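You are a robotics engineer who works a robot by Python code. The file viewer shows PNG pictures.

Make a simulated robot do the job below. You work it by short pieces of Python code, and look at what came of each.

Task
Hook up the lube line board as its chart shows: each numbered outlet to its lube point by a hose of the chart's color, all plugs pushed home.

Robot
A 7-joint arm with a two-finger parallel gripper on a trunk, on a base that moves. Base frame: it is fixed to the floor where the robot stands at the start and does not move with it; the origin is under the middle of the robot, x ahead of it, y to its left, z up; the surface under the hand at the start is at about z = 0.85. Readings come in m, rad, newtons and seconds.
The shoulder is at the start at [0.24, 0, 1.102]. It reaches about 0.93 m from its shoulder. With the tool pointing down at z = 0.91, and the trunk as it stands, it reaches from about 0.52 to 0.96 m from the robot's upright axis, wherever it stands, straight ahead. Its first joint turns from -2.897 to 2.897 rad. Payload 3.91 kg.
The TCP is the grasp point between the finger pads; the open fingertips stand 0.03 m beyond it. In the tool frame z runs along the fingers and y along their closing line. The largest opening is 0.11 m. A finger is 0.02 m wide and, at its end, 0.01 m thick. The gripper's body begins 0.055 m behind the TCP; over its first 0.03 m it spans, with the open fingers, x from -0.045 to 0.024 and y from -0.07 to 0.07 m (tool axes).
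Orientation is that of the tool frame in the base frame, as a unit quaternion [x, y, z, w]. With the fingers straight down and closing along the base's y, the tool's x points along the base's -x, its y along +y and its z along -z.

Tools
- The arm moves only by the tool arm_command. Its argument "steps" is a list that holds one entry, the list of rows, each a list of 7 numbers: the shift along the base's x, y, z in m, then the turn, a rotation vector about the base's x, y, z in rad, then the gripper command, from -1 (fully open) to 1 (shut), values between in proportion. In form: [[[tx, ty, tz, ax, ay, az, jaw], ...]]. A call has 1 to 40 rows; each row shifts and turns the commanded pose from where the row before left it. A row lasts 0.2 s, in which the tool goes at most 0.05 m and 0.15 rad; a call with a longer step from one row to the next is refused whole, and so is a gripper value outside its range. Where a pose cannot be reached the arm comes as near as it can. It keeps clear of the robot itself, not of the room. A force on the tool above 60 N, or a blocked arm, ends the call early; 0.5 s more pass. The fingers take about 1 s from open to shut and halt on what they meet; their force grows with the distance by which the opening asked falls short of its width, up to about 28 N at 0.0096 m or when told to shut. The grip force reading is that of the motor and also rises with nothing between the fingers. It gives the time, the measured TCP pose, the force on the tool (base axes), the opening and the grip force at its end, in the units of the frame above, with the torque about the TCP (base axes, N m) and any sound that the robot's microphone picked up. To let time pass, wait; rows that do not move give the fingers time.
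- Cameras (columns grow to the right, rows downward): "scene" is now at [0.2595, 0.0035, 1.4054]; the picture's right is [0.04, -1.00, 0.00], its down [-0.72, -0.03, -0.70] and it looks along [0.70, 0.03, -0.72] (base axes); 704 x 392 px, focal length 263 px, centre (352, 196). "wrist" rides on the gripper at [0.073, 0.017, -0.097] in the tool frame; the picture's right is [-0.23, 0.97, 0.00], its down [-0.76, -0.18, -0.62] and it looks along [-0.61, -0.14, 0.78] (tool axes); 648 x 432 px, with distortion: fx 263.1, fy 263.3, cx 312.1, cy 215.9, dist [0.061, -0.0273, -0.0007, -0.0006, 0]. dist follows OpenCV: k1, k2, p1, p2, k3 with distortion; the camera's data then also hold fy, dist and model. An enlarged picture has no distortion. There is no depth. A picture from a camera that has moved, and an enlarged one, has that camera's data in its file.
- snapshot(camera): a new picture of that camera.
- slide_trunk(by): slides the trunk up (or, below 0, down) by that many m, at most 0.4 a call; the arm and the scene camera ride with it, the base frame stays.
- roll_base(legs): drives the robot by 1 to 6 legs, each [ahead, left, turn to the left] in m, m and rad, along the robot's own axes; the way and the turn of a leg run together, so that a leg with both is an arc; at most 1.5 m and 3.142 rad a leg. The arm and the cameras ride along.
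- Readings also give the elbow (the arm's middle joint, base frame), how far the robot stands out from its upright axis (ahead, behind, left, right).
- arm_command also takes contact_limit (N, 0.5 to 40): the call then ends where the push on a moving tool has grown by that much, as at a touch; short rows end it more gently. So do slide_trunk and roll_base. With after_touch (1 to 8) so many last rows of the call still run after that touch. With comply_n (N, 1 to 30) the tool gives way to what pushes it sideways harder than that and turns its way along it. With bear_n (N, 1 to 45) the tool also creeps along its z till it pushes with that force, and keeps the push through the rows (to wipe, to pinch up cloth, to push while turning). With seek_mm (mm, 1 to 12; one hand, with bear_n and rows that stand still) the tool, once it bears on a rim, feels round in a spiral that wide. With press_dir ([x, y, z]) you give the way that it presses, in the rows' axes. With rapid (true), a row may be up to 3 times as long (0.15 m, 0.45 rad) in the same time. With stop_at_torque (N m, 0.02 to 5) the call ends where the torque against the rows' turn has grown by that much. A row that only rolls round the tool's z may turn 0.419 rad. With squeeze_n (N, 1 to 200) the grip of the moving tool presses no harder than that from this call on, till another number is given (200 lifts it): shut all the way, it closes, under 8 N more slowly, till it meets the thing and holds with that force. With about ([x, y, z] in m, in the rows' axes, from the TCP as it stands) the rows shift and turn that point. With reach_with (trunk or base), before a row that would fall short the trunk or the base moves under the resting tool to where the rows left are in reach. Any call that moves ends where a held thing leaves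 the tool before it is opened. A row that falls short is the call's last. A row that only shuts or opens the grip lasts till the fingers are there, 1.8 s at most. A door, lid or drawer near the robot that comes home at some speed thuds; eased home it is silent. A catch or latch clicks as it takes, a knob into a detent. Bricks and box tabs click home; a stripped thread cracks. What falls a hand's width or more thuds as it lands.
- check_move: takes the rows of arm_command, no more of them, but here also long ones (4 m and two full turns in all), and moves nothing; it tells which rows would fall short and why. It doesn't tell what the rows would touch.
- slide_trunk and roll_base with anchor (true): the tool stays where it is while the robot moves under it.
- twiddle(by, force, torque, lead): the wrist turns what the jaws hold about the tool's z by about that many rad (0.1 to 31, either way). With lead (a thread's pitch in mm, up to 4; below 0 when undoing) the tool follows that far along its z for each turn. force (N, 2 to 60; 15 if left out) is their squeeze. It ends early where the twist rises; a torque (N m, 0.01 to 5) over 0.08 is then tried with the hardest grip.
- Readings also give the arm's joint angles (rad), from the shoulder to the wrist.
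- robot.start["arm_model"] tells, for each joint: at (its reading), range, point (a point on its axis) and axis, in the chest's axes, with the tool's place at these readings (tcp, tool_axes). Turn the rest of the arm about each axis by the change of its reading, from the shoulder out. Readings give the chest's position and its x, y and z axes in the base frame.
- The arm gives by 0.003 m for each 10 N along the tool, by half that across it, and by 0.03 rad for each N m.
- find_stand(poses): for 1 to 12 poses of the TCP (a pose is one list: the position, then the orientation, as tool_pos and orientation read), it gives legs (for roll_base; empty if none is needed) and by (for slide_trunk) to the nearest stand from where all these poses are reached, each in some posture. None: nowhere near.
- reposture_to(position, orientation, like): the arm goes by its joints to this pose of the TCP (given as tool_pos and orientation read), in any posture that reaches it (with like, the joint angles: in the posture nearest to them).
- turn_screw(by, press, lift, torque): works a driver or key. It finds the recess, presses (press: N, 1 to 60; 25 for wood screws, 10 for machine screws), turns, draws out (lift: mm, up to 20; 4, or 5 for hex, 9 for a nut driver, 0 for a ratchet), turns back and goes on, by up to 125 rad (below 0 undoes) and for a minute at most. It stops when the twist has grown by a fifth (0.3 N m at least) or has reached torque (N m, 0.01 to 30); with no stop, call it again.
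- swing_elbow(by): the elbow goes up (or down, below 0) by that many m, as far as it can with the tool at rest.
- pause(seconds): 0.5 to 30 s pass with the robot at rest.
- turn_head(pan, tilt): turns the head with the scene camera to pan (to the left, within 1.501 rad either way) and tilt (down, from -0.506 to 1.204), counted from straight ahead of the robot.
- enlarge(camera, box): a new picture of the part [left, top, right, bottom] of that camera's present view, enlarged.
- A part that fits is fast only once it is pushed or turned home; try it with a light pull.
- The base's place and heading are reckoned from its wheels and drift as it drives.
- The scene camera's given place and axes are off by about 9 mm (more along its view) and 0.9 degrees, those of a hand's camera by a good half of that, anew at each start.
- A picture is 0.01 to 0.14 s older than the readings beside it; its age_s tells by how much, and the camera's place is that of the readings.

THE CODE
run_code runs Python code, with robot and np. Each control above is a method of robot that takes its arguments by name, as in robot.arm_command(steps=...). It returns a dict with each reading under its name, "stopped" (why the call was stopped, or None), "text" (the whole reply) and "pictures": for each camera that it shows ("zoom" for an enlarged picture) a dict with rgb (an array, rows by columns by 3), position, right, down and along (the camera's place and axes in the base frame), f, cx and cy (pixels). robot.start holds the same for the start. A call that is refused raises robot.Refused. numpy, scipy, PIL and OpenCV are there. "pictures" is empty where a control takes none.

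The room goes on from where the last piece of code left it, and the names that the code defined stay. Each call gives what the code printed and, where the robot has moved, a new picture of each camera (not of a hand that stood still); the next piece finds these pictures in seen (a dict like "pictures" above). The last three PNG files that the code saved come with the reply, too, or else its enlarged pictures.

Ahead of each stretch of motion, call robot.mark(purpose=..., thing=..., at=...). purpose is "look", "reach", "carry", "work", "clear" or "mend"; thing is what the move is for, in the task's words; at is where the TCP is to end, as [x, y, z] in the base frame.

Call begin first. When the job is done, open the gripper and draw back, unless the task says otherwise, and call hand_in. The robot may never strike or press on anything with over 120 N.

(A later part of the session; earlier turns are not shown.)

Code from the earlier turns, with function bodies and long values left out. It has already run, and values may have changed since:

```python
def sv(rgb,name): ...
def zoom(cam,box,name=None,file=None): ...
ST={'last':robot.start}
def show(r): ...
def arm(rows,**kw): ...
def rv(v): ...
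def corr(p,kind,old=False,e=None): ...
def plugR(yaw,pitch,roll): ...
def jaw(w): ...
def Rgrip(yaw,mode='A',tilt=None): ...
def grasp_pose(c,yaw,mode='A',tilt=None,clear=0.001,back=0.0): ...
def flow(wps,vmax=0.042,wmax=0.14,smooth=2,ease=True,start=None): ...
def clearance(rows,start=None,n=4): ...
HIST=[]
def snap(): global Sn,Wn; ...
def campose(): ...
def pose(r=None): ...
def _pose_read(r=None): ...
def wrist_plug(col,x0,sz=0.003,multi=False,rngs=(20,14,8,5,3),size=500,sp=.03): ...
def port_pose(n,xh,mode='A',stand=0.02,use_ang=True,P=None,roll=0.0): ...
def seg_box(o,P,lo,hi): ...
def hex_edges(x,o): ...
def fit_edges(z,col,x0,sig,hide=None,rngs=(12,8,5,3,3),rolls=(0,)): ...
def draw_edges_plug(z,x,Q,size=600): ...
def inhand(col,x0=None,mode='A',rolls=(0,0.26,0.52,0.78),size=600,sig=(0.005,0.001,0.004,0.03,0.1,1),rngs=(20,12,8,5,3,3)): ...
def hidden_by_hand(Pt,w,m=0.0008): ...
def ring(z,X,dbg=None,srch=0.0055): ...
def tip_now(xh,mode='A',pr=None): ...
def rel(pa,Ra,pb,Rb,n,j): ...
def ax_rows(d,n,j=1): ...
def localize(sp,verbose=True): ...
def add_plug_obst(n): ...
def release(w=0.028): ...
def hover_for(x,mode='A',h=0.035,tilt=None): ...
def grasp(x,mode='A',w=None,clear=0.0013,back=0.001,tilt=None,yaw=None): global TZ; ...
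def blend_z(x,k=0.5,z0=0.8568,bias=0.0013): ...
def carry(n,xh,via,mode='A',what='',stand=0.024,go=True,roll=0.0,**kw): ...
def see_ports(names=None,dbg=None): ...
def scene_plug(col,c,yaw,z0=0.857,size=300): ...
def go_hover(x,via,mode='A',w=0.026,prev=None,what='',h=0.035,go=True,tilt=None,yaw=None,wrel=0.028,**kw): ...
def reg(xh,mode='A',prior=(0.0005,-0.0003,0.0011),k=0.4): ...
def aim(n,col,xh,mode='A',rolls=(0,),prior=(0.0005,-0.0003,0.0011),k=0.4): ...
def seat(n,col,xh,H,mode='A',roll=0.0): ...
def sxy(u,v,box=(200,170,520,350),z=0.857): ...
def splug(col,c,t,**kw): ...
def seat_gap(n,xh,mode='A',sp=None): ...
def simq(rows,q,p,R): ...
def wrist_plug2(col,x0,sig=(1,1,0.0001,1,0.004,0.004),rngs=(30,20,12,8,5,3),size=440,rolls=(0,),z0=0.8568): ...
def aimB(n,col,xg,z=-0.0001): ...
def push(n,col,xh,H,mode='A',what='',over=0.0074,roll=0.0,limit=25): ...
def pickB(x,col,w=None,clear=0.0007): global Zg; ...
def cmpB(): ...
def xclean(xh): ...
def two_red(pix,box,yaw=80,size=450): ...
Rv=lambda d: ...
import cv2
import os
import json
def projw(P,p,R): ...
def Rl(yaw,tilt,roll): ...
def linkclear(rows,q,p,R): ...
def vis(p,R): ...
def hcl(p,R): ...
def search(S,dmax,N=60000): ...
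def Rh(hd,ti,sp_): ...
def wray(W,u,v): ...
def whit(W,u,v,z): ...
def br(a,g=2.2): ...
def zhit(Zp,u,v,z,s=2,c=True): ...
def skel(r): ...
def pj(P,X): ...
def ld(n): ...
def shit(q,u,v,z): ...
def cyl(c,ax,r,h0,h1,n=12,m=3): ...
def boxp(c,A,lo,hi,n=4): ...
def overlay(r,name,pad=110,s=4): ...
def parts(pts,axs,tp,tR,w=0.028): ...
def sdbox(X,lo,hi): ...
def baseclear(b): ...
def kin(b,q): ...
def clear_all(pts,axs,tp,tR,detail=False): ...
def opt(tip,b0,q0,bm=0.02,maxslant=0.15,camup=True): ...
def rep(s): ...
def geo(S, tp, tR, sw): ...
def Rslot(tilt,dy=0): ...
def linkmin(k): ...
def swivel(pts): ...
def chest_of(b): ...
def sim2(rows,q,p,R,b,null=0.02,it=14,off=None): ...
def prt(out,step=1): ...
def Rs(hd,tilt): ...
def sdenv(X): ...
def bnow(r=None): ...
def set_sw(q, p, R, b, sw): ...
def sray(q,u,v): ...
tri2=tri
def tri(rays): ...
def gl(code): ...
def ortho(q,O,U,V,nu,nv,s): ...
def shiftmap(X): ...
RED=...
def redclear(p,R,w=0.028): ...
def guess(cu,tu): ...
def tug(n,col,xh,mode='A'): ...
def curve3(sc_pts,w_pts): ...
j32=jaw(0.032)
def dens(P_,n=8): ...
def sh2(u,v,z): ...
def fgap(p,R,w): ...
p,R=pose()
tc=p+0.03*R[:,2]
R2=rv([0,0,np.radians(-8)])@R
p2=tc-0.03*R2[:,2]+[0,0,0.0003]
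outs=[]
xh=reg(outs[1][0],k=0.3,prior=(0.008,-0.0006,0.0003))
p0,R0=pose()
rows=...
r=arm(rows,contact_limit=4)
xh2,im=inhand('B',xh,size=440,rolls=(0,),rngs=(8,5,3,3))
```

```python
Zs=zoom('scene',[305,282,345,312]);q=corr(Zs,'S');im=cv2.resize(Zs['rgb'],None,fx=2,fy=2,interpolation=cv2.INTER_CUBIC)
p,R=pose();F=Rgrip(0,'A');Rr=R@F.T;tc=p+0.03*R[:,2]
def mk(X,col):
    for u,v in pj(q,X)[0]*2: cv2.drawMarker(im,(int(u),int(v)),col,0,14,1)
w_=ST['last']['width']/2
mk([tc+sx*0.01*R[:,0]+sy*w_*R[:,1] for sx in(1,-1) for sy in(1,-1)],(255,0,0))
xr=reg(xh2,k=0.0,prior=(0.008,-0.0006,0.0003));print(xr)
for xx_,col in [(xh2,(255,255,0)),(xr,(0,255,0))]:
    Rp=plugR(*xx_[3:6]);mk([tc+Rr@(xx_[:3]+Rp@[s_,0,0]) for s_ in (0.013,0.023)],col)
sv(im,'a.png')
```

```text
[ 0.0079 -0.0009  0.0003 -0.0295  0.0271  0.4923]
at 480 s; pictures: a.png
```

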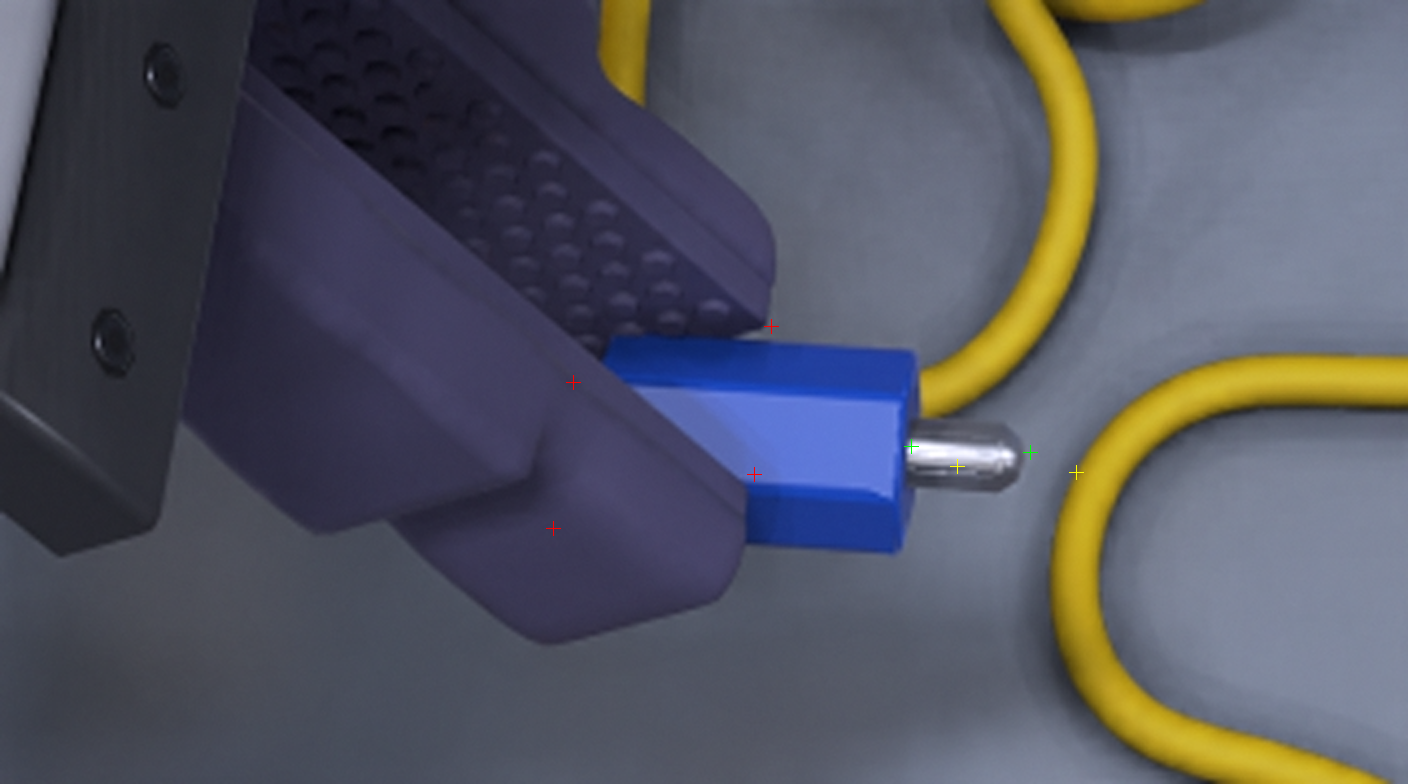

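```python
xh=xr.copy();xh[3]*=0.5;xh[4]*=0.4;p0,R0=pose()
via=[(np.array([0.58,0.085,1.05]),Rgrip(np.radians(-72))),(np.array([0.63,0.15,1.125]),Rgrip(np.radians(-35))),(np.array([0.72,0.22,1.125]),Rgrip(np.radians(-6)))]
rows=carry('LCT',xh,via,what='blue hose plug to LEFT CYLINDER TOP',go=False)
o=sim2(rows,np.array(ST['last']['joint angles']),p0,R0,bnow());print('red',[float(round(redclear(x_['p'],x_['R']),3)) for x_ in o],max(x_['q'][3] for x_ in o))
rows=carry('LCT',xh,via,what='blue hose plug to LEFT CYLINDER TOP')
_inh=inhand
def inhand(col,x0=None,mode='A',rolls=(0,0.26,0.52,0.78),size=600,sig=(0.005,0.001,0.004,0.03,0.1,1),rngs=None):
    return _inh(col,x0,mode,rolls,size,sig,rngs or ((20,12,8,5,3,3) if x0 is None else (12,8,5,3,3)))
xh,H=aim('LCT','B',xh,k=0.1,prior=(0.0079,-0.0009,0.0003)); print(xh,H)
```

```text
16 [('fitLCT', (0.0451, 14)), ('plugLSF', (0.0517, 14)), ('plugLPT', (0.0629, 14)), ('board', (0.0661, 14))] every row is in reach
red [0.068, 0.079, 0.101, 0.1, 0.094, 0.093, 0.098, 0.106, 0.111, 0.107, 0.108, 0.097, 0.07, 0.052, 0.047, 0.047] 2.262617799473931
16 [('fitLCT', (0.0451, 14)), ('plugLSF', (0.0517, 14)), ('plugLPT', (0.0629, 14)), ('board', (0.0661, 14))] every row is in reach
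{'stopped': None, 'time': 483.3, 'tool_pos': [0.8173, 0.2323, 1.0895], 'orientation': [-0.01, 0.967, -0.001, 0.253], 'contact_force': [0.3, -0.1, -1.1], 'moment': [-0.01, 0.03, 0.03], 'width': 0.0131, 'grip_force': 28.1, 'joint angles': [0.387, 1.84, -1.539, 1.63, -1.791, 1.431, -1.869], 'elbow': [0.5736, -0.1027, 1.2542]}
{"joints allow a turn about the tool's z of": [5.236, -1.047]}
cam in tool [ 0.0738  0.0149 -0.0971] fk [0.818  0.2321 1.0909] read [0.8173, 0.2323, 1.0895]
in hand 0.56 125 [ 8.95 -1.   -0.2 ] [-2.7  0.1 28.5] tip [31.92 -2.09 -0.17]
used [ 8.02 -0.87  0.28]
seen {'2': (-2.0, -0.1)}
seen {'LCT': (-1.3, 0.1)}
view shift mm [ 0.1   1.04 -0.08] deg [-0.02  0.    0.08] cost 0.5
tip - hole mm [-23.57  -0.76  -0.73]
[ 0.008  -0.0009  0.0003 -0.0474  0.0012  0.4978] [0.8856 0.2305 1.0645]
at 483 s; pictures: scene, wrist, a.png
```

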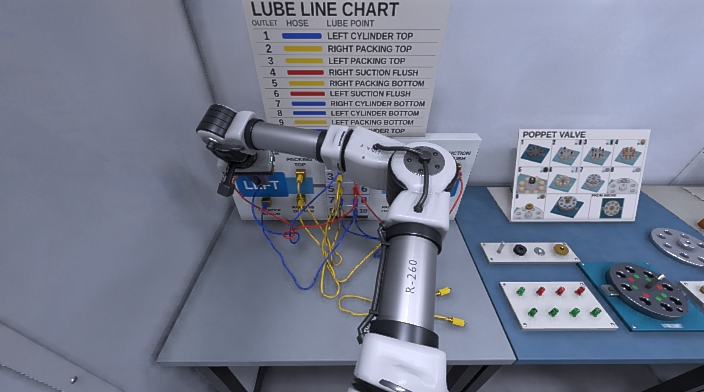

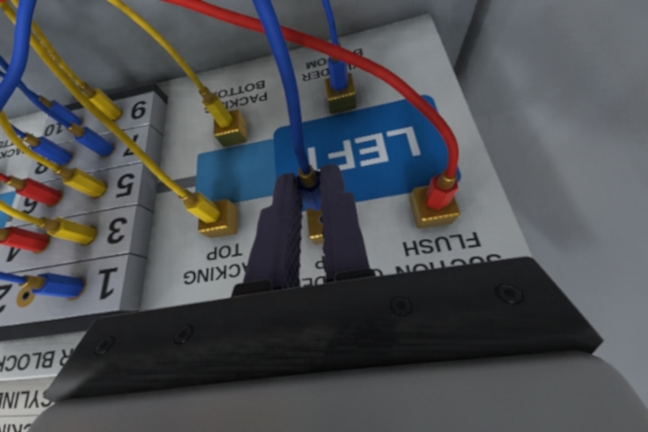

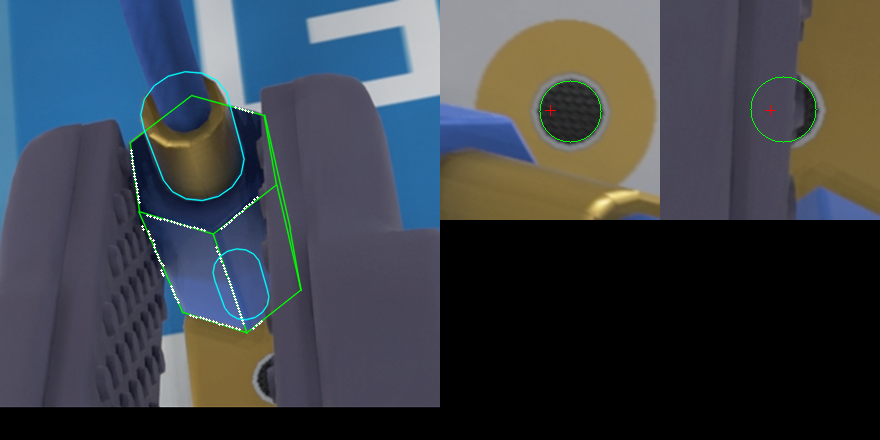

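```python
xh[3]*=0.6; xh[4]=0.008
seat('LCT','B',xh,H,'A')
```

```text
push: None [-17.2, -2.4, 0.4] [-17.29, -1.61, -0.63] heard snap
cam in tool [ 0.0739  0.016  -0.0954] fk [0.8499 0.2311 1.0913] read [0.8504, 0.2317, 1.092]
in hand 0.55 123 [ 9.47 -0.91 -0.35] [-1.7  0.7 28.7] tip [32.46 -1.61 -0.09]
seen {}
face-port mm (by size) [ 1.35 -0.83 -0.18] gap on axis mm -0.65 miss 0.79
tug -8.5 [2.16, 2.34, -0.08] None None
cam in tool [ 0.0741  0.0164 -0.0972] fk [0.8494 0.2309 1.0906] read [0.8507, 0.2308, 1.09]
in hand 0.56 120 [ 9.49 -0.89 -0.34] [-1.8  0.7 29.2] tip [32.48 -1.59 -0.06]
seen {}
face-port mm (by size) [ 1.11 -0.84 -0.15] gap on axis mm -0.46 miss 0.8
SEATED LCT
at 487 s; pictures: scene, wrist, a.png, b.png
```

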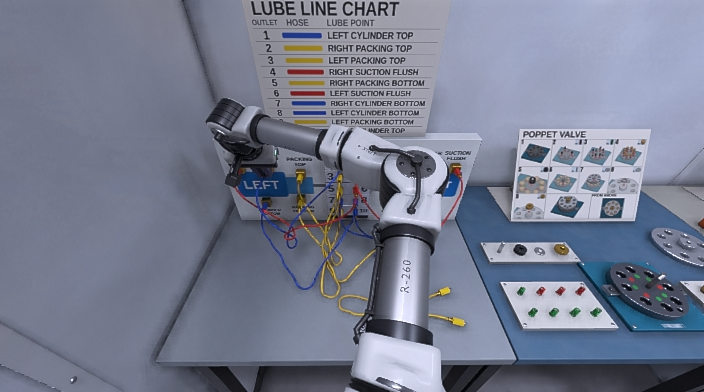

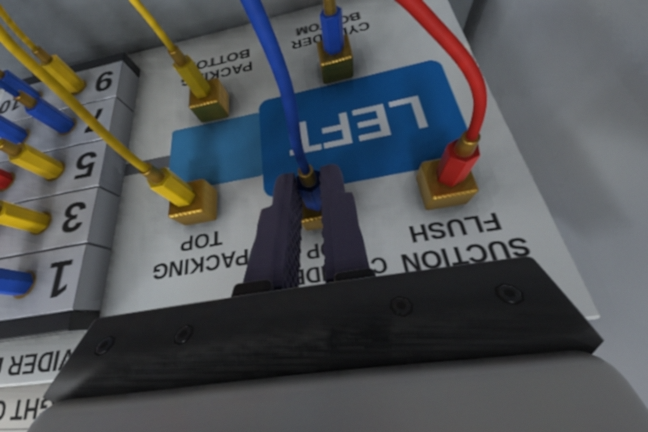

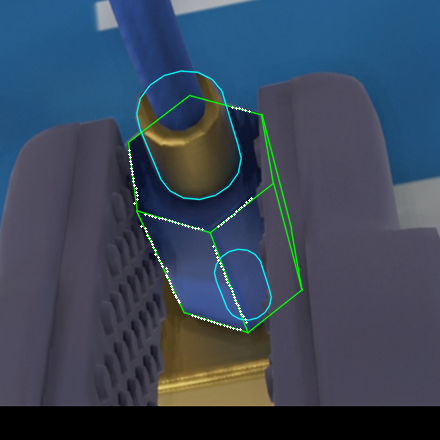

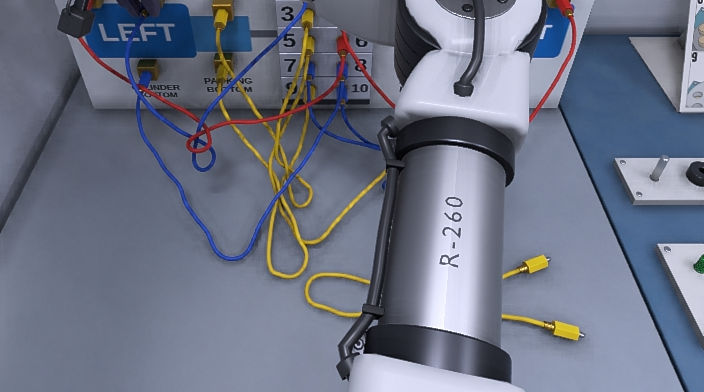

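```python
xy2=splug('Y',(536,264),(550,257));xy2=xy2[0] if isinstance(xy2,tuple) else xy2
xy1=splug('Y',(565,331),(585,335));xy1=xy1[0] if isinstance(xy1,tuple) else xy1
r418=[(r_,w_) for r_,w_ in HIST if abs(r_['time']-418.0)<0.2][0]
wf=[f for f in os.listdir('pics') if f.endswith('_wrist.json') and np.allclose(json.load(open('pics/'+f))['position'],r418[1]['position'],atol=1e-5)];n_=sorted(int(f.split('_')[0]) for f in wf)[0];print(wf)
Wc=corr(ld('%d_wrist'%n_),'W');Sc=corr(ld('%d_scene'%(n_+1)),'S')
RED2=np.array([[0.84,-0.016,1.04],tri2((385,222),(452,8)),tri2((418,260),(485,70)),tri2((443,225),(565,30)),[0.84,-0.297,1.06]]);print(RED2.round(3))
REDP=np.vstack([dens(RED),dens(RED2)])
gp,gR=grasp_pose(xy2[:3],xy2[3]);print([float(round(redclear(gp+[0,0,h],gR),3)) for h in (0,0.035,0.07,0.1)])
via=[(np.array([0.72,0.19,1.16]),Rgrip(np.radians(-5))),(np.array([0.63,0.0,1.15]),Rgrip(np.radians(-35))),(np.array([0.61,-0.20,1.05]),Rgrip(np.radians(-62)))]
rows=go_hover(xy2,via,'A',w=0.028,prev='LCT',what='yellow hose plug for RIGHT PACKING TOP',go=False)
o=sim2(rows,np.array(ST['last']['joint angles']),*pose(),bnow());print('red',[float(round(redclear(x_['p'],x_['R']),3)) for x_ in o],max(x_['q'][3] for x_ in o))
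```

```text
scene plug 0.26 48 [ 0.6415 -0.2448  0.857 ] [-69.9  -0.   -0.1]
scene plug 0.22 57 [ 0.5634 -0.2558  0.857 ] [-105.2   -0.     0.3]
['1186_wrist.json']
[[ 0.84  -0.016  1.04 ]
 [ 0.807 -0.095  0.945]
 [ 0.73  -0.188  0.871]
 [ 0.742 -0.232  0.998]
 [ 0.84  -0.297  1.06 ]]
[0.05, 0.055, 0.063, 0.072]
21 [('table', (0.036, 18)), ('fitLCT', (0.0604, 0)), ('plugLSF', (0.0663, 0)), ('board', (0.0712, 0))] every row is in reach
red [0.057, 0.061, 0.076, 0.099, 0.123, 0.135, 0.132, 0.131, 0.136, 0.15, 0.165, 0.176, 0.186, 0.154, 0.125, 0.104, 0.089, 0.078, 0.063, 0.057, 0.055] 2.3730104038753375
at 487 s; pictures: scene, wrist, 1332_zoom.png, 1333_zoom.png
```

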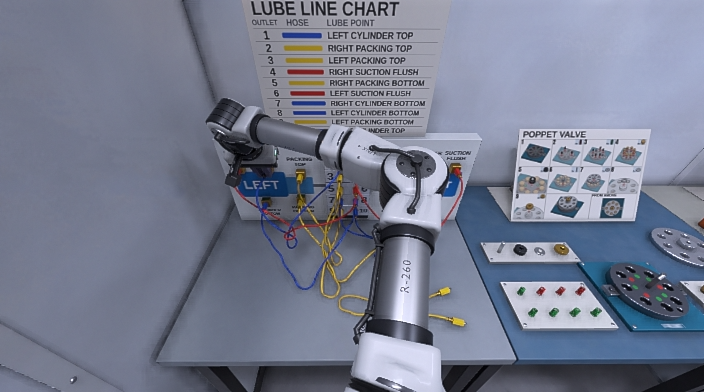

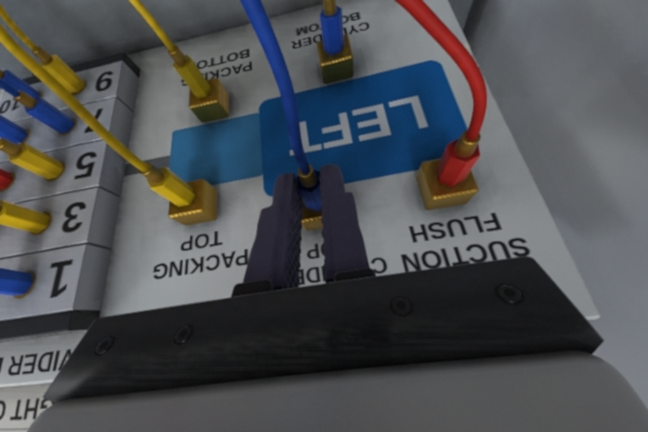

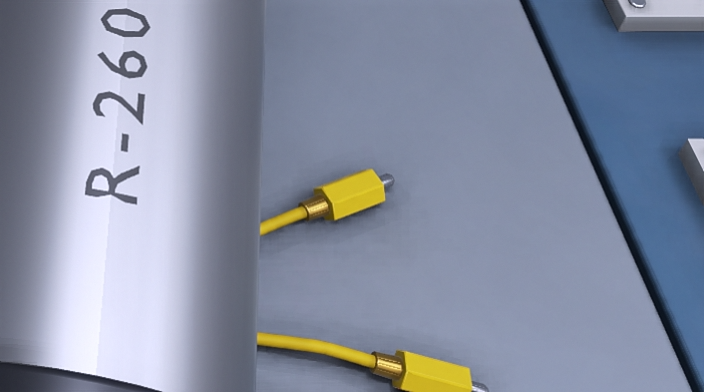

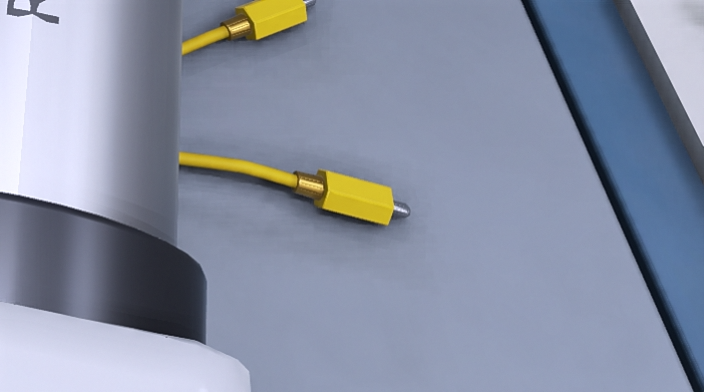

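```python
rows=go_hover(xy2,via,'A',w=0.028,prev='LCT',what='yellow hose plug for RIGHT PACKING TOP')
x,im=wrist_plug('Y',xy2,size=440);sv(im,'a.png')
```

```text
21 [('table', (0.036, 18)), ('fitLCT', (0.0604, 0)), ('plugLSF', (0.0663, 0)), ('board', (0.0712, 0))] every row is in reach
released 0.0274 [-0.1, -0.2, 0.4] None
{'stopped': None, 'time': 492.8, 'tool_pos': [0.6374, -0.2313, 0.9173], 'orientation': [0.556, 0.791, -0.149, 0.209], 'contact_force': [0.3, 0.1, -0.8], 'moment': [0.02, 0.0, -0.02], 'width': 0.0274, 'grip_force': 0.1, 'joint angles': [1.431, 1.63, -1.784, 2.196, -2.112, 1.599, -1.094], 'elbow': [0.3294, -0.3571, 1.1735]}
{"joints allow a turn about the tool's z of": [4.363, -2.094]}
cam in tool [ 0.074   0.0167 -0.0966] fk [ 0.6371 -0.231   0.9177] read [0.6374, -0.2313, 0.9173]
plug 0.094 176 [ 0.6426 -0.2465  0.8546] [-69.5   0.5  -0.1]
at 493 s; pictures: scene, wrist, a.png
```

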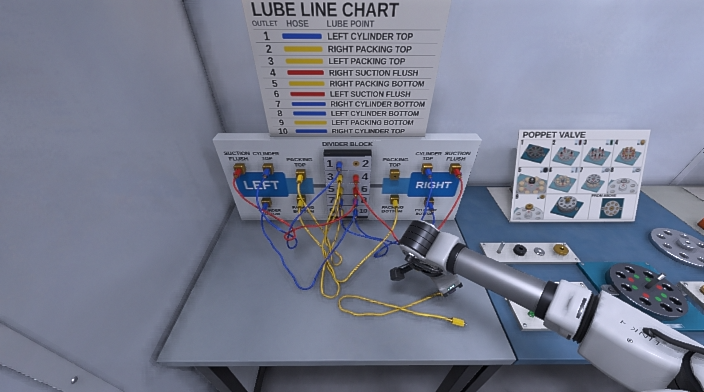

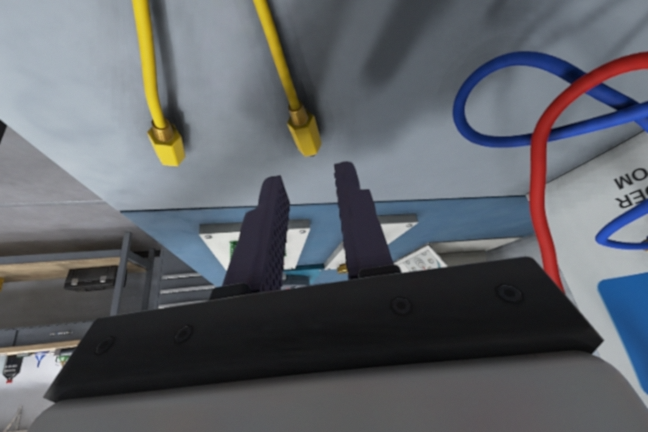

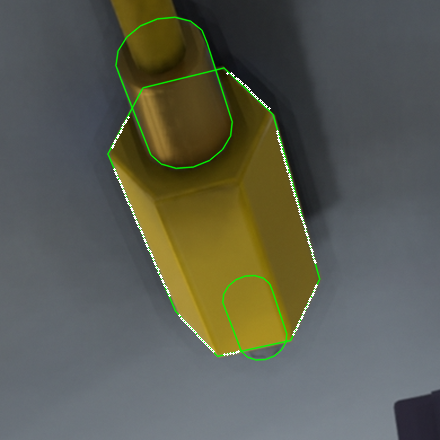

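```python
x=blend_z(x); print(x)
ok=grasp(x); print(ok)
xh,im=inhand('Y',size=440); sv(im,'a.png')
```

```text
[ 0.6421 -0.2444  0.8564 -1.2122  0.009  -0.0014]
4 [('table', (0.0007, 3)), ('plugRCT', (0.1552, 0)), ('plugRCB', (0.1574, 3)), ('plugRPB', (0.1633, 0))]
width 0.0144 grip 27.9 force [0.0, 0.2, 0.5]
cam in tool [ 0.0733  0.016  -0.0959] fk [ 0.6361 -0.2308  0.8814] read [0.6369, -0.2301, 0.8823]
True
in hand 0.58 193 [-0.77 -0.33  1.77] [-0.2 -1.  -0.5] tip [22.23 -0.42  1.35]
at 495 s; pictures: scene, wrist, a.png
```

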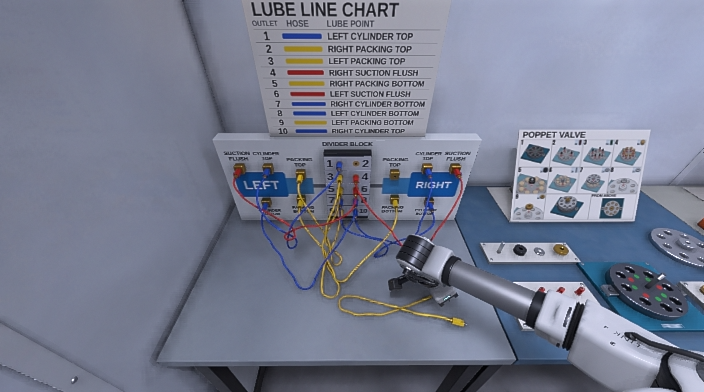

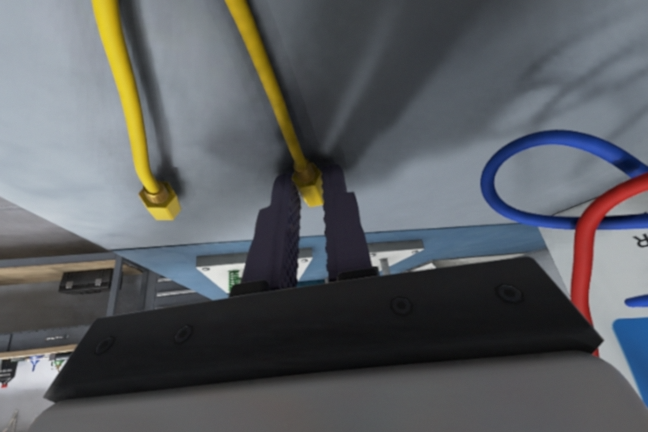

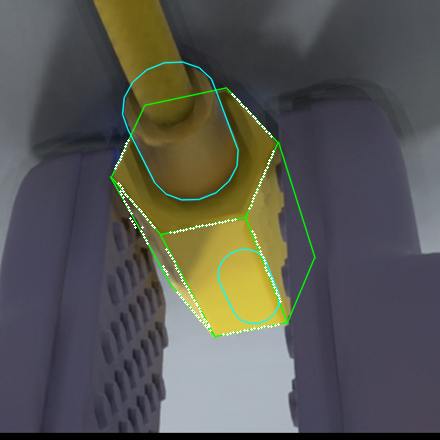

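```python
xh=reg(xh,k=0.4); xh[4]*=0.5; xh[3]*=0.4; p0,R0=pose()
via=[(p0+[-0.003,0.005,0.10],Rgrip(np.radians(-62))),(np.array([0.66,-0.17,1.07]),Rgrip(np.radians(-30))),(np.array([0.73,-0.135,1.095]),Rgrip(np.radians(-5)))]
rows=carry('RPT',xh,via,what='yellow hose plug to RIGHT PACKING TOP',go=False)
o=sim2(rows,np.array(ST['last']['joint angles']),p0,R0,bnow());print('red',[float(round(redclear(x_['p'],x_['R']),3)) for x_ in o])
rows=carry('RPT',xh,via,what='yellow hose plug to RIGHT PACKING TOP')
xh,H=aim('RPT','Y',xh,k=0.4); print(xh,H)
```

```text
15 [('fitRPT', (0.0364, 13)), ('table', (0.039, 0)), ('plugRCT', (0.055, 13)), ('board', (0.0552, 13))] every row is in reach
red [0.052, 0.06, 0.072, 0.07, 0.067, 0.073, 0.085, 0.088, 0.086, 0.09, 0.093, 0.094, 0.075, 0.068, 0.067]
15 [('fitRPT', (0.0364, 13)), ('table', (0.039, 0)), ('plugRCT', (0.055, 13)), ('board', (0.0552, 13))] every row is in reach
{'stopped': None, 'time': 498.8, 'tool_pos': [0.8271, -0.1288, 1.0684], 'orientation': [-0.005, 0.965, 0.004, 0.262], 'contact_force': [0.8, 0.2, 0.5], 'moment': [-0.01, -0.03, -0.03], 'width': 0.0144, 'grip_force': 28.0, 'joint angles': [1.168, 1.709, -1.461, 1.785, -1.733, 1.222, -2.463], 'elbow': [0.4175, -0.3212, 1.2128]}
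{"joints allow a turn about the tool's z of": [5.934, -0.524]}
cam in tool [ 0.0734  0.0158 -0.0966] fk [ 0.8269 -0.1297  1.0688] read [0.8271, -0.1288, 1.0684]
in hand 0.56 184 [ 0.28 -0.36  1.32] [ 0.7 -0.5  0.4] tip [23.28 -0.07  1.12]
used [ 0.43 -0.38  1.24]
seen {'2': (-0.3, 0.7)}
seen {'RPT': (-0.4, 0.7)}
view shift mm [ 0.11  0.31 -0.59] deg [0.02 0.04 0.01] cost 0.2
tip - hole mm [-23.8   -0.41  -1.43]
[ 0.0004 -0.0004  0.0012  0.0128 -0.009   0.0076] [ 0.889  -0.1288  1.0454]
at 499 s; pictures: scene, wrist, a.png
```

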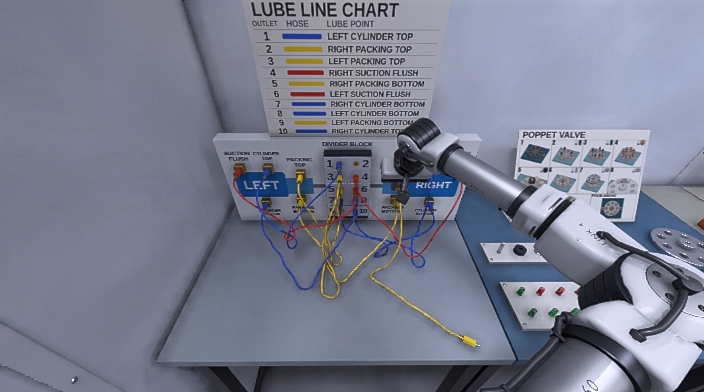

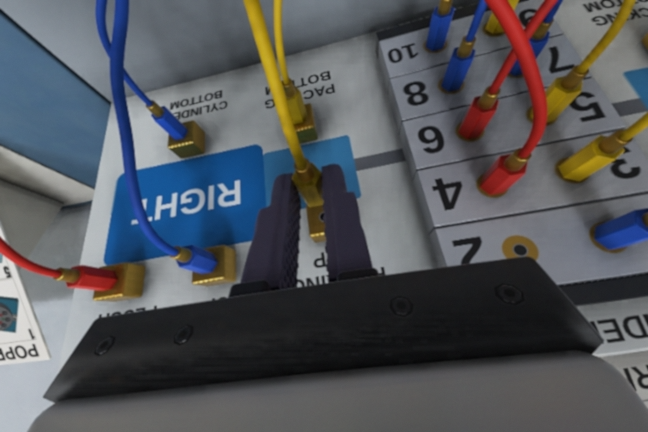

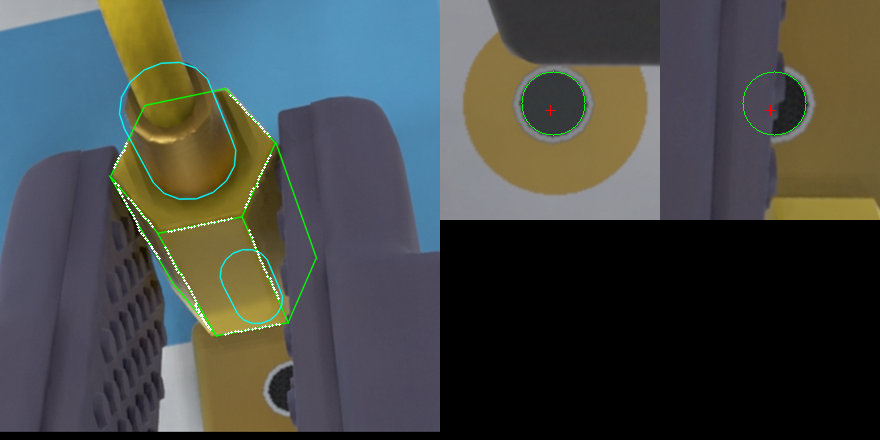

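```python
xh[3]*=0.4; xh[4]*=0.6
seat('RPT','Y',xh,H,'A')
```

```text
push: None [-15.7, -0.2, -3.0] [-15.74, -0.09, -2.83] heard snap
cam in tool [ 0.0747  0.0175 -0.0966] fk [ 0.863  -0.1291  1.0701] read [0.862, -0.1284, 1.0696]
in hand 0.59 193 [ 0.25 -0.56  1.23] [-0.4 -0.9  0.9] tip [23.25 -0.73  0.88]
seen {'2': (1.1, -0.5)}
view shift mm [ 0.46 -0.63  0.3 ] deg [ 0.   -0.02 -0.04] cost 0.3
face-port mm (by size) [-0.04 -0.71 -0.06] gap on axis mm 0.52 miss 0.67
tug -7.9 [4.27, -0.32, 0.01] None None
cam in tool [ 0.0739  0.0167 -0.0943] fk [ 0.8604 -0.128   1.0688] read [0.8609, -0.1277, 1.071]
in hand 0.61 194 [ 0.15 -0.53  1.28] [-0.5 -0.8  1.2] tip [23.15 -0.74  0.94]
seen {'2': (0.2, 0.7)}
view shift mm [-0.   -0.14 -0.61] deg [-0.02  0.03 -0.01] cost 0.2
face-port mm (by size) [ 0.78 -0.26 -0.38] gap on axis mm 0.11 miss 0.15
SEATED RPT
at 503 s; pictures: scene, wrist, a.png, b.png
```

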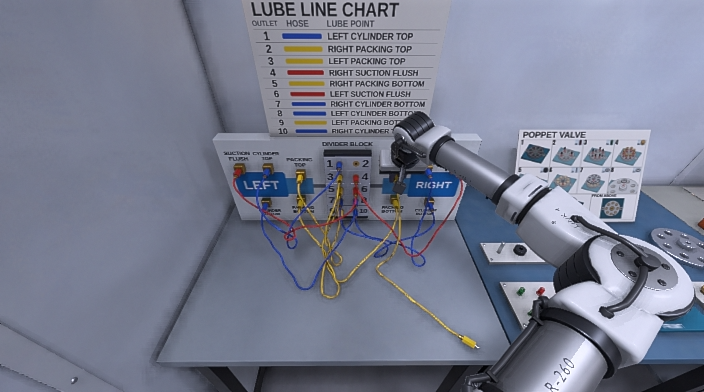

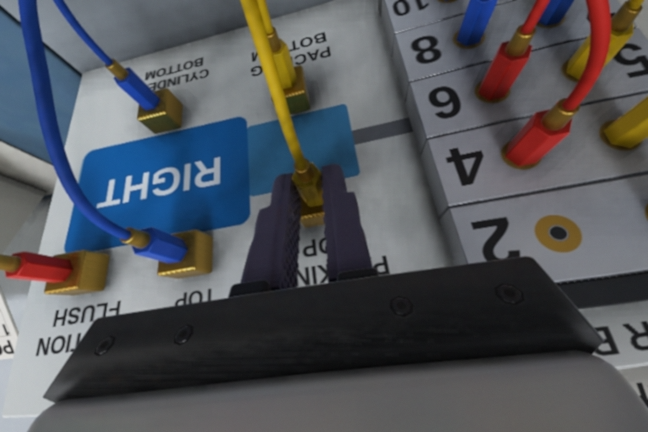

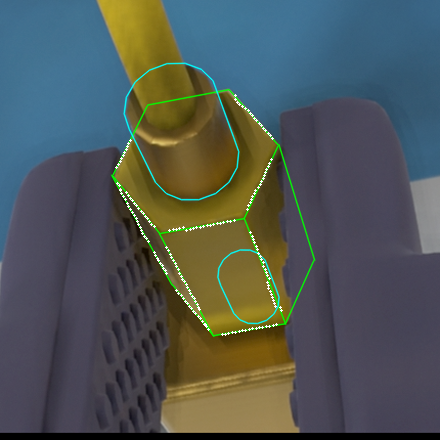

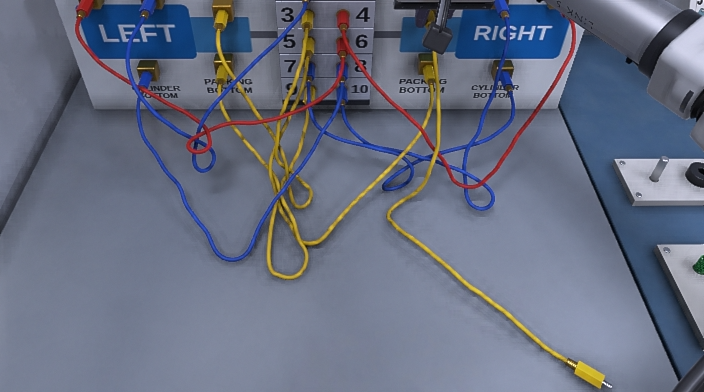

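```python
xy1=splug('Y',(589,374),(611,387));xy1=xy1[0] if isinstance(xy1,tuple) else xy1
via=[(np.array([0.71,-0.16,1.13]),Rgrip(np.radians(-25))),(np.array([0.61,-0.21,1.08]),Rgrip(np.radians(-75))),(np.array([0.55,-0.25,1.0]),Rgrip(np.radians(-115)))]
rows=go_hover(xy1,via,'A',w=0.028,prev='RPT',what='yellow hose plug for outlet 2',go=False)
o=sim2(rows,np.array(ST['last']['joint angles']),*pose(),bnow());print('red',[float(round(redclear(x_['p'],x_['R']),3)) for x_ in o],max(x_['q'][3] for x_ in o),min(x_['cl'][0] for x_ in o))
rows=go_hover(xy1,via,'A',w=0.028,prev='RPT',what='yellow hose plug for outlet 2')
x,im=wrist_plug('Y',xy1,size=440,multi=True);sv(im,'a.png')
```

```text
scene plug 0.22 63 [ 0.5195 -0.2676  0.857 ] [-124.1    0.1   -0. ]
21 [('table', (0.036, 18)), ('fitRPT', (0.0511, 0)), ('plugRCT', (0.0518, 0)), ('board', (0.0597, 0))] every row is in reach
red [0.08, 0.085, 0.097, 0.114, 0.11, 0.113, 0.115, 0.114, 0.109, 0.107, 0.11, 0.116, 0.123, 0.131, 0.133, 0.127, 0.125, 0.123, 0.113, 0.11, 0.109] 2.255952986481516 (0.0375, 'board', 'body2')
21 [('table', (0.036, 18)), ('fitRPT', (0.0511, 0)), ('plugRCT', (0.0518, 0)), ('board', (0.0597, 0))] every row is in reach
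released 0.0284 [-0.1, 0.5, 0.0] None
{'stopped': None, 'time': 508.5, 'tool_pos': [0.5258, -0.2557, 0.9171], 'orientation': [0.855, 0.451, -0.226, 0.122], 'contact_force': [-1.3, -0.2, 0.1], 'moment': [-0.01, -0.01, -0.02], 'width': 0.0284, 'grip_force': 0.1, 'joint angles': [1.51, 1.772, -1.864, 2.215, -1.724, 1.717, -0.264], 'elbow': [0.3012, -0.3587, 1.2203]}
{"joints allow a turn about the tool's z of": [3.316, -2.618]}
cam in tool [ 0.0747  0.0169 -0.0967] fk [ 0.5263 -0.2551  0.9158] read [0.5258, -0.2557, 0.9171]
plug 0.122 183 [ 0.5182 -0.2685  0.8553] [-127.1    5.     0.2]
at 509 s; pictures: scene, wrist, a.png
```

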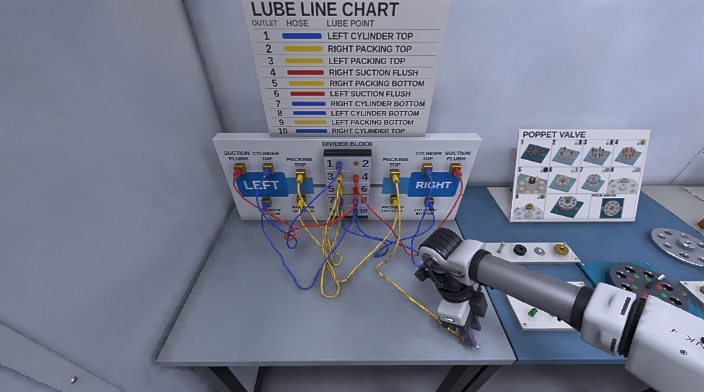

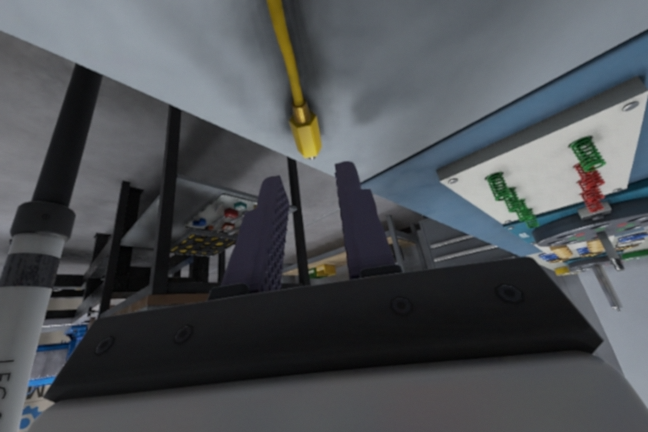

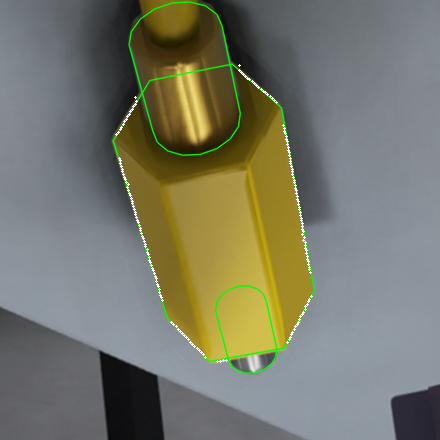

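```python
x=blend_z(x); print(x)
ok=grasp(x); print(ok)
xh,im=inhand('Y',size=440); sv(im,'a.png')
```

```text
[ 0.5194 -0.2672  0.8567 -2.2191  0.0878  0.0041]
4 [('table', (0.001, 3)), ('plugRPT', (0.1657, 3)), ('plugRCT', (0.1689, 3)), ('plugRPB', (0.1885, 1))]
width 0.0147 grip 27.9 force [-0.2, 0.1, -0.2]
cam in tool [ 0.0745  0.018  -0.0963] fk [ 0.5288 -0.255   0.883 ] read [0.5276, -0.2556, 0.8829]
True
in hand 0.63 219 [-0.75 -0.46  1.38] [-0.5  5.1  1.6] tip [22.16 -0.68  3.42]
at 511 s; pictures: scene, wrist, a.png
```

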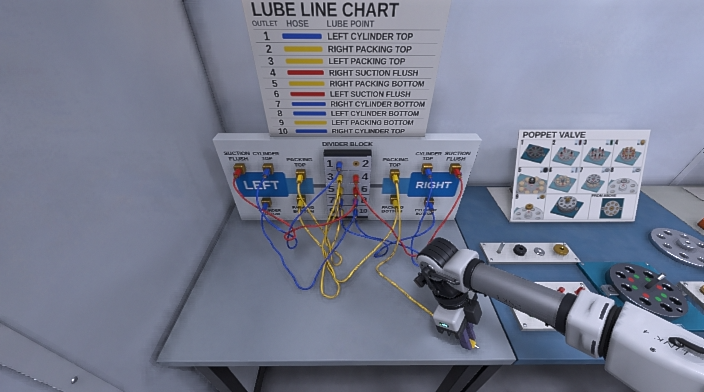

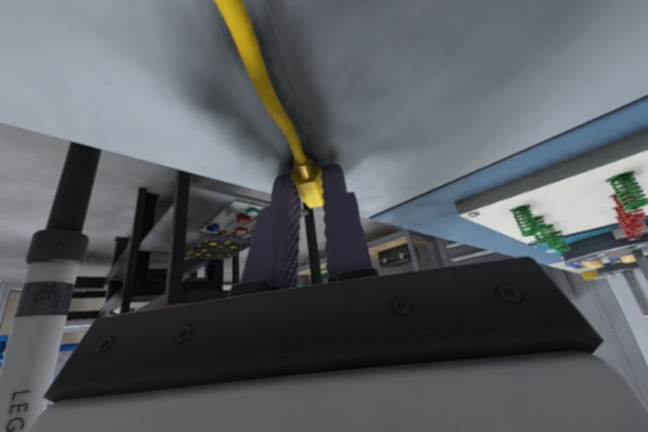

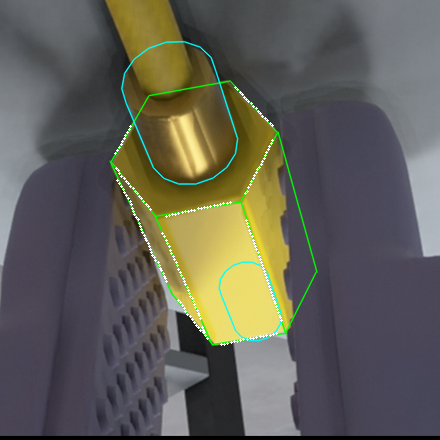

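```python
xh=reg(xh,k=0.5,prior=(-0.0003,-0.0003,0.0014)); xh[3]*=0.4; p0,R0=pose()
via=[(p0+[0.01,0.015,0.09],Rgrip(np.radians(-112))),(np.array([0.60,-0.15,1.09]),Rgrip(np.radians(-60))),(np.array([0.71,-0.035,1.14]),Rgrip(np.radians(-8),tilt=26))]
rows=carry('2',xh,via,what='yellow hose plug to outlet 2',go=False)
o=sim2(rows,np.array(ST['last']['joint angles']),p0,R0,bnow());print('red',[float(round(redclear(x_['p'],x_['R']),3)) for x_ in o])
pp,pR=port_pose('2',xclean(xh),'A',stand=-0.010);print(clearance([[0,0,0,0,0,0,jaw(0.028)]],(pp,pR),n=6))
rows=carry('2',xh,via,what='yellow hose plug to outlet 2')
xh,H=aim('2','Y',xh,k=0.5,prior=(-0.0003,-0.0003,0.0014)); print(xh,H)
```

```text
21 [('plug1', (0.0188, 19)), ('plug4', (0.0304, 19)), ('block', (0.034, 19)), ('plug3', (0.037, 19))] every row is in reach
red [0.098, 0.111, 0.13, 0.134, 0.141, 0.15, 0.145, 0.141, 0.143, 0.148, 0.155, 0.162, 0.164, 0.16, 0.147, 0.133, 0.113, 0.084, 0.06, 0.046, 0.043]
[('block', (-0.0001, 0)), ('plug1', (0.01, 0)), ('board', (0.0214, 0)), ('chart', (0.0295, 0)), ('plug4', (0.0295, 0)), ('plug3', (0.033, 0))]
21 [('plug1', (0.0188, 19)), ('plug4', (0.0304, 19)), ('block', (0.034, 19)), ('plug3', (0.037, 19))] every row is in reach
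{'stopped': None, 'time': 515.8, 'tool_pos': [0.8273, -0.0161, 1.1137], 'orientation': [-0.005, 0.977, 0.0, 0.215], 'contact_force': [-0.1, -0.3, -0.7], 'moment': [0.01, 0.02, 0.05], 'width': 0.0147, 'grip_force': 28.3, 'joint angles': [0.927, 1.819, -1.419, 1.724, -1.625, 1.389, -2.295], 'elbow': [0.4809, -0.2602, 1.2544]}
{"joints allow a turn about the tool's z of": [5.411, -0.698]}
cam in tool [ 0.0722  0.0165 -0.0974] fk [ 0.8287 -0.0162  1.1146] read [0.8273, -0.0161, 1.1137]
in hand 0.56 209 [-0.77 -0.46  1.21] [-0.7  5.2  0.3] tip [22.13 -0.74  3.29]
used [-0.64 -0.48  1.14]
seen {}
seen {'2': (0.6, 1.5)}
view shift mm [-0.44 -0.42 -1.01] deg [-0.01  0.06 -0.03] cost 0.5
tip - hole mm [-25.42  -0.66   0.69]
[-0.0006 -0.0005  0.0011 -0.0121  0.0905  0.0057] [ 0.8883 -0.0159  1.0889]
at 516 s; pictures: scene, wrist, a.png
```

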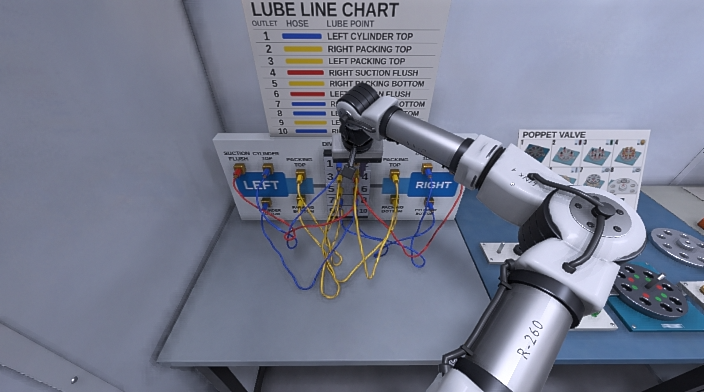

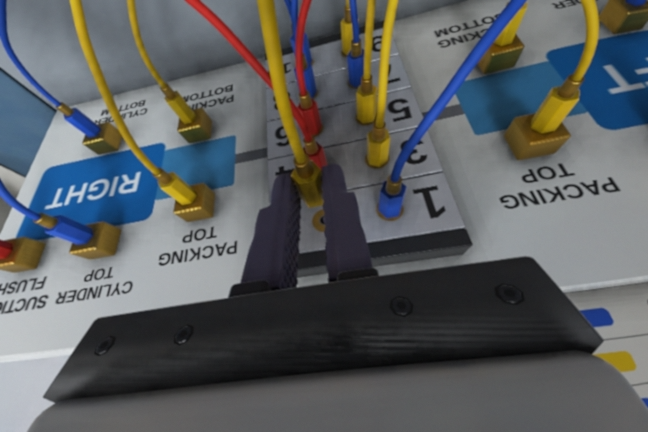

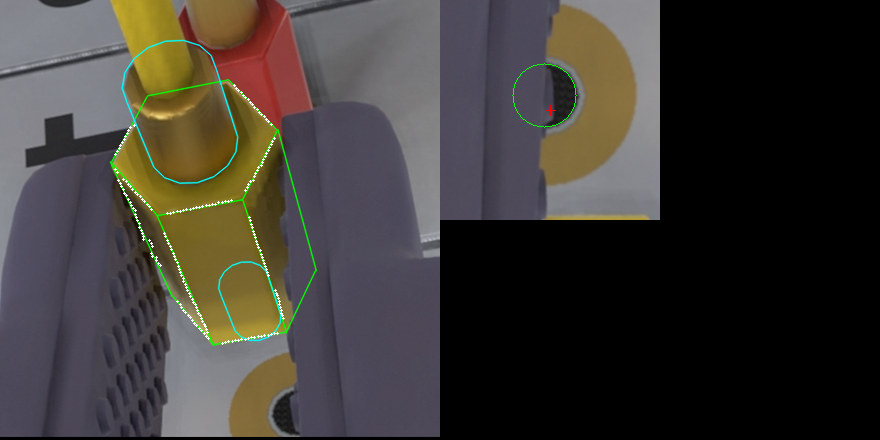

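```python
xh[3]*=0.5
seat('2','Y',xh,H,'A')
```

```text
push: None [-19.1, -2.3, 0.9] [-18.0, -2.66, 0.59] heard snap
cam in tool [ 0.073   0.0156 -0.0964] fk [ 0.8643 -0.0163  1.1142] read [0.8638, -0.0165, 1.114]
in hand 0.6 216 [ 0.62 -0.71  0.71] [-0.7  6.3 -0.2] tip [23.47 -1.01  3.24]
seen {}
face-port mm (by size) [ 1.84 -1.6  -0.08] gap on axis mm -1.19 miss 1.56
tug -8.7 [2.5, -1.38, 0.0] None None
cam in tool [ 0.0739  0.0161 -0.0969] fk [ 0.8643 -0.016   1.1136] read [0.8635, -0.0164, 1.1139]
in hand 0.61 215 [ 0.38 -0.67  0.86] [-0.7  6.  -0.2] tip [23.26 -0.97  3.27]
seen {}
face-port mm (by size) [ 0.94 -1.26  0.74] gap on axis mm -1.67 miss 1.4
SEATED 2
at 520 s; pictures: scene, wrist, a.png, b.png
```

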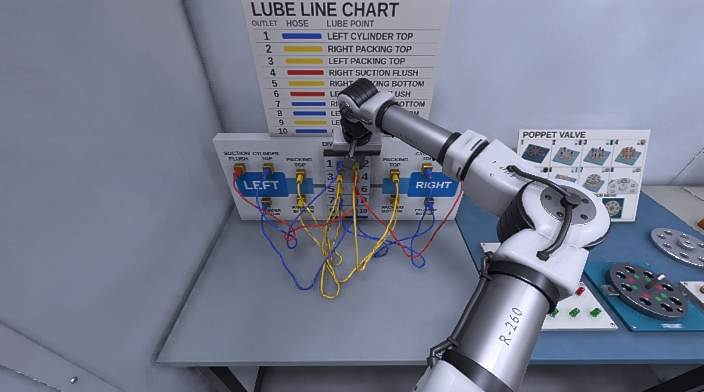

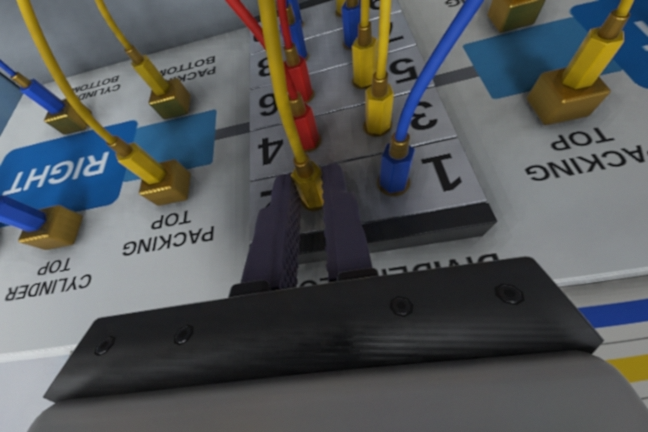

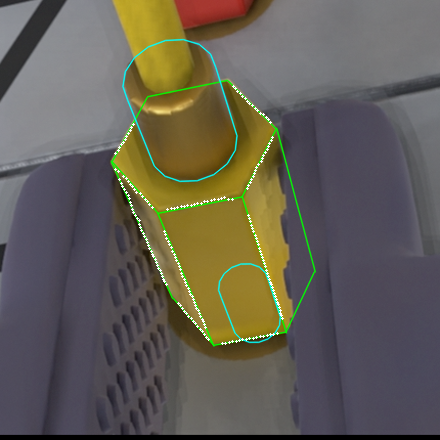

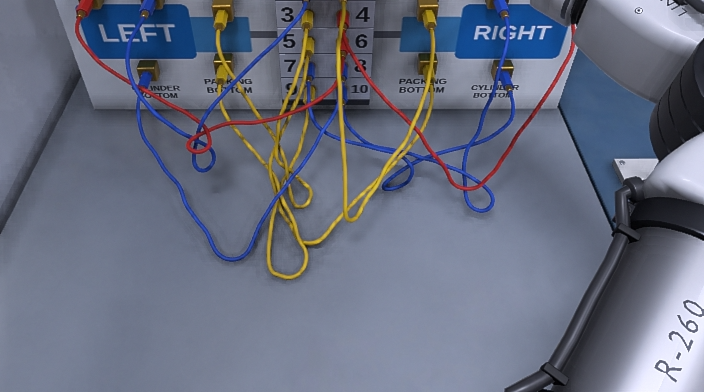

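```python
a1=zoom('wrist',[250,0,460,210])['rgb'];a2=zoom('wrist',[450,0,648,140])['rgb'];a3=zoom('wrist',[0,50,230,260])['rgb']
for a_,f_ in [(a1,'a.png'),(a2,'b.png'),(a3,'c.png')]: sv(cv2.resize(br(a_,1.6),None,fx=2,fy=2,interpolation=cv2.INTER_CUBIC),f_)
```

```text
at 520 s; pictures: a.png, b.png, c.png
```

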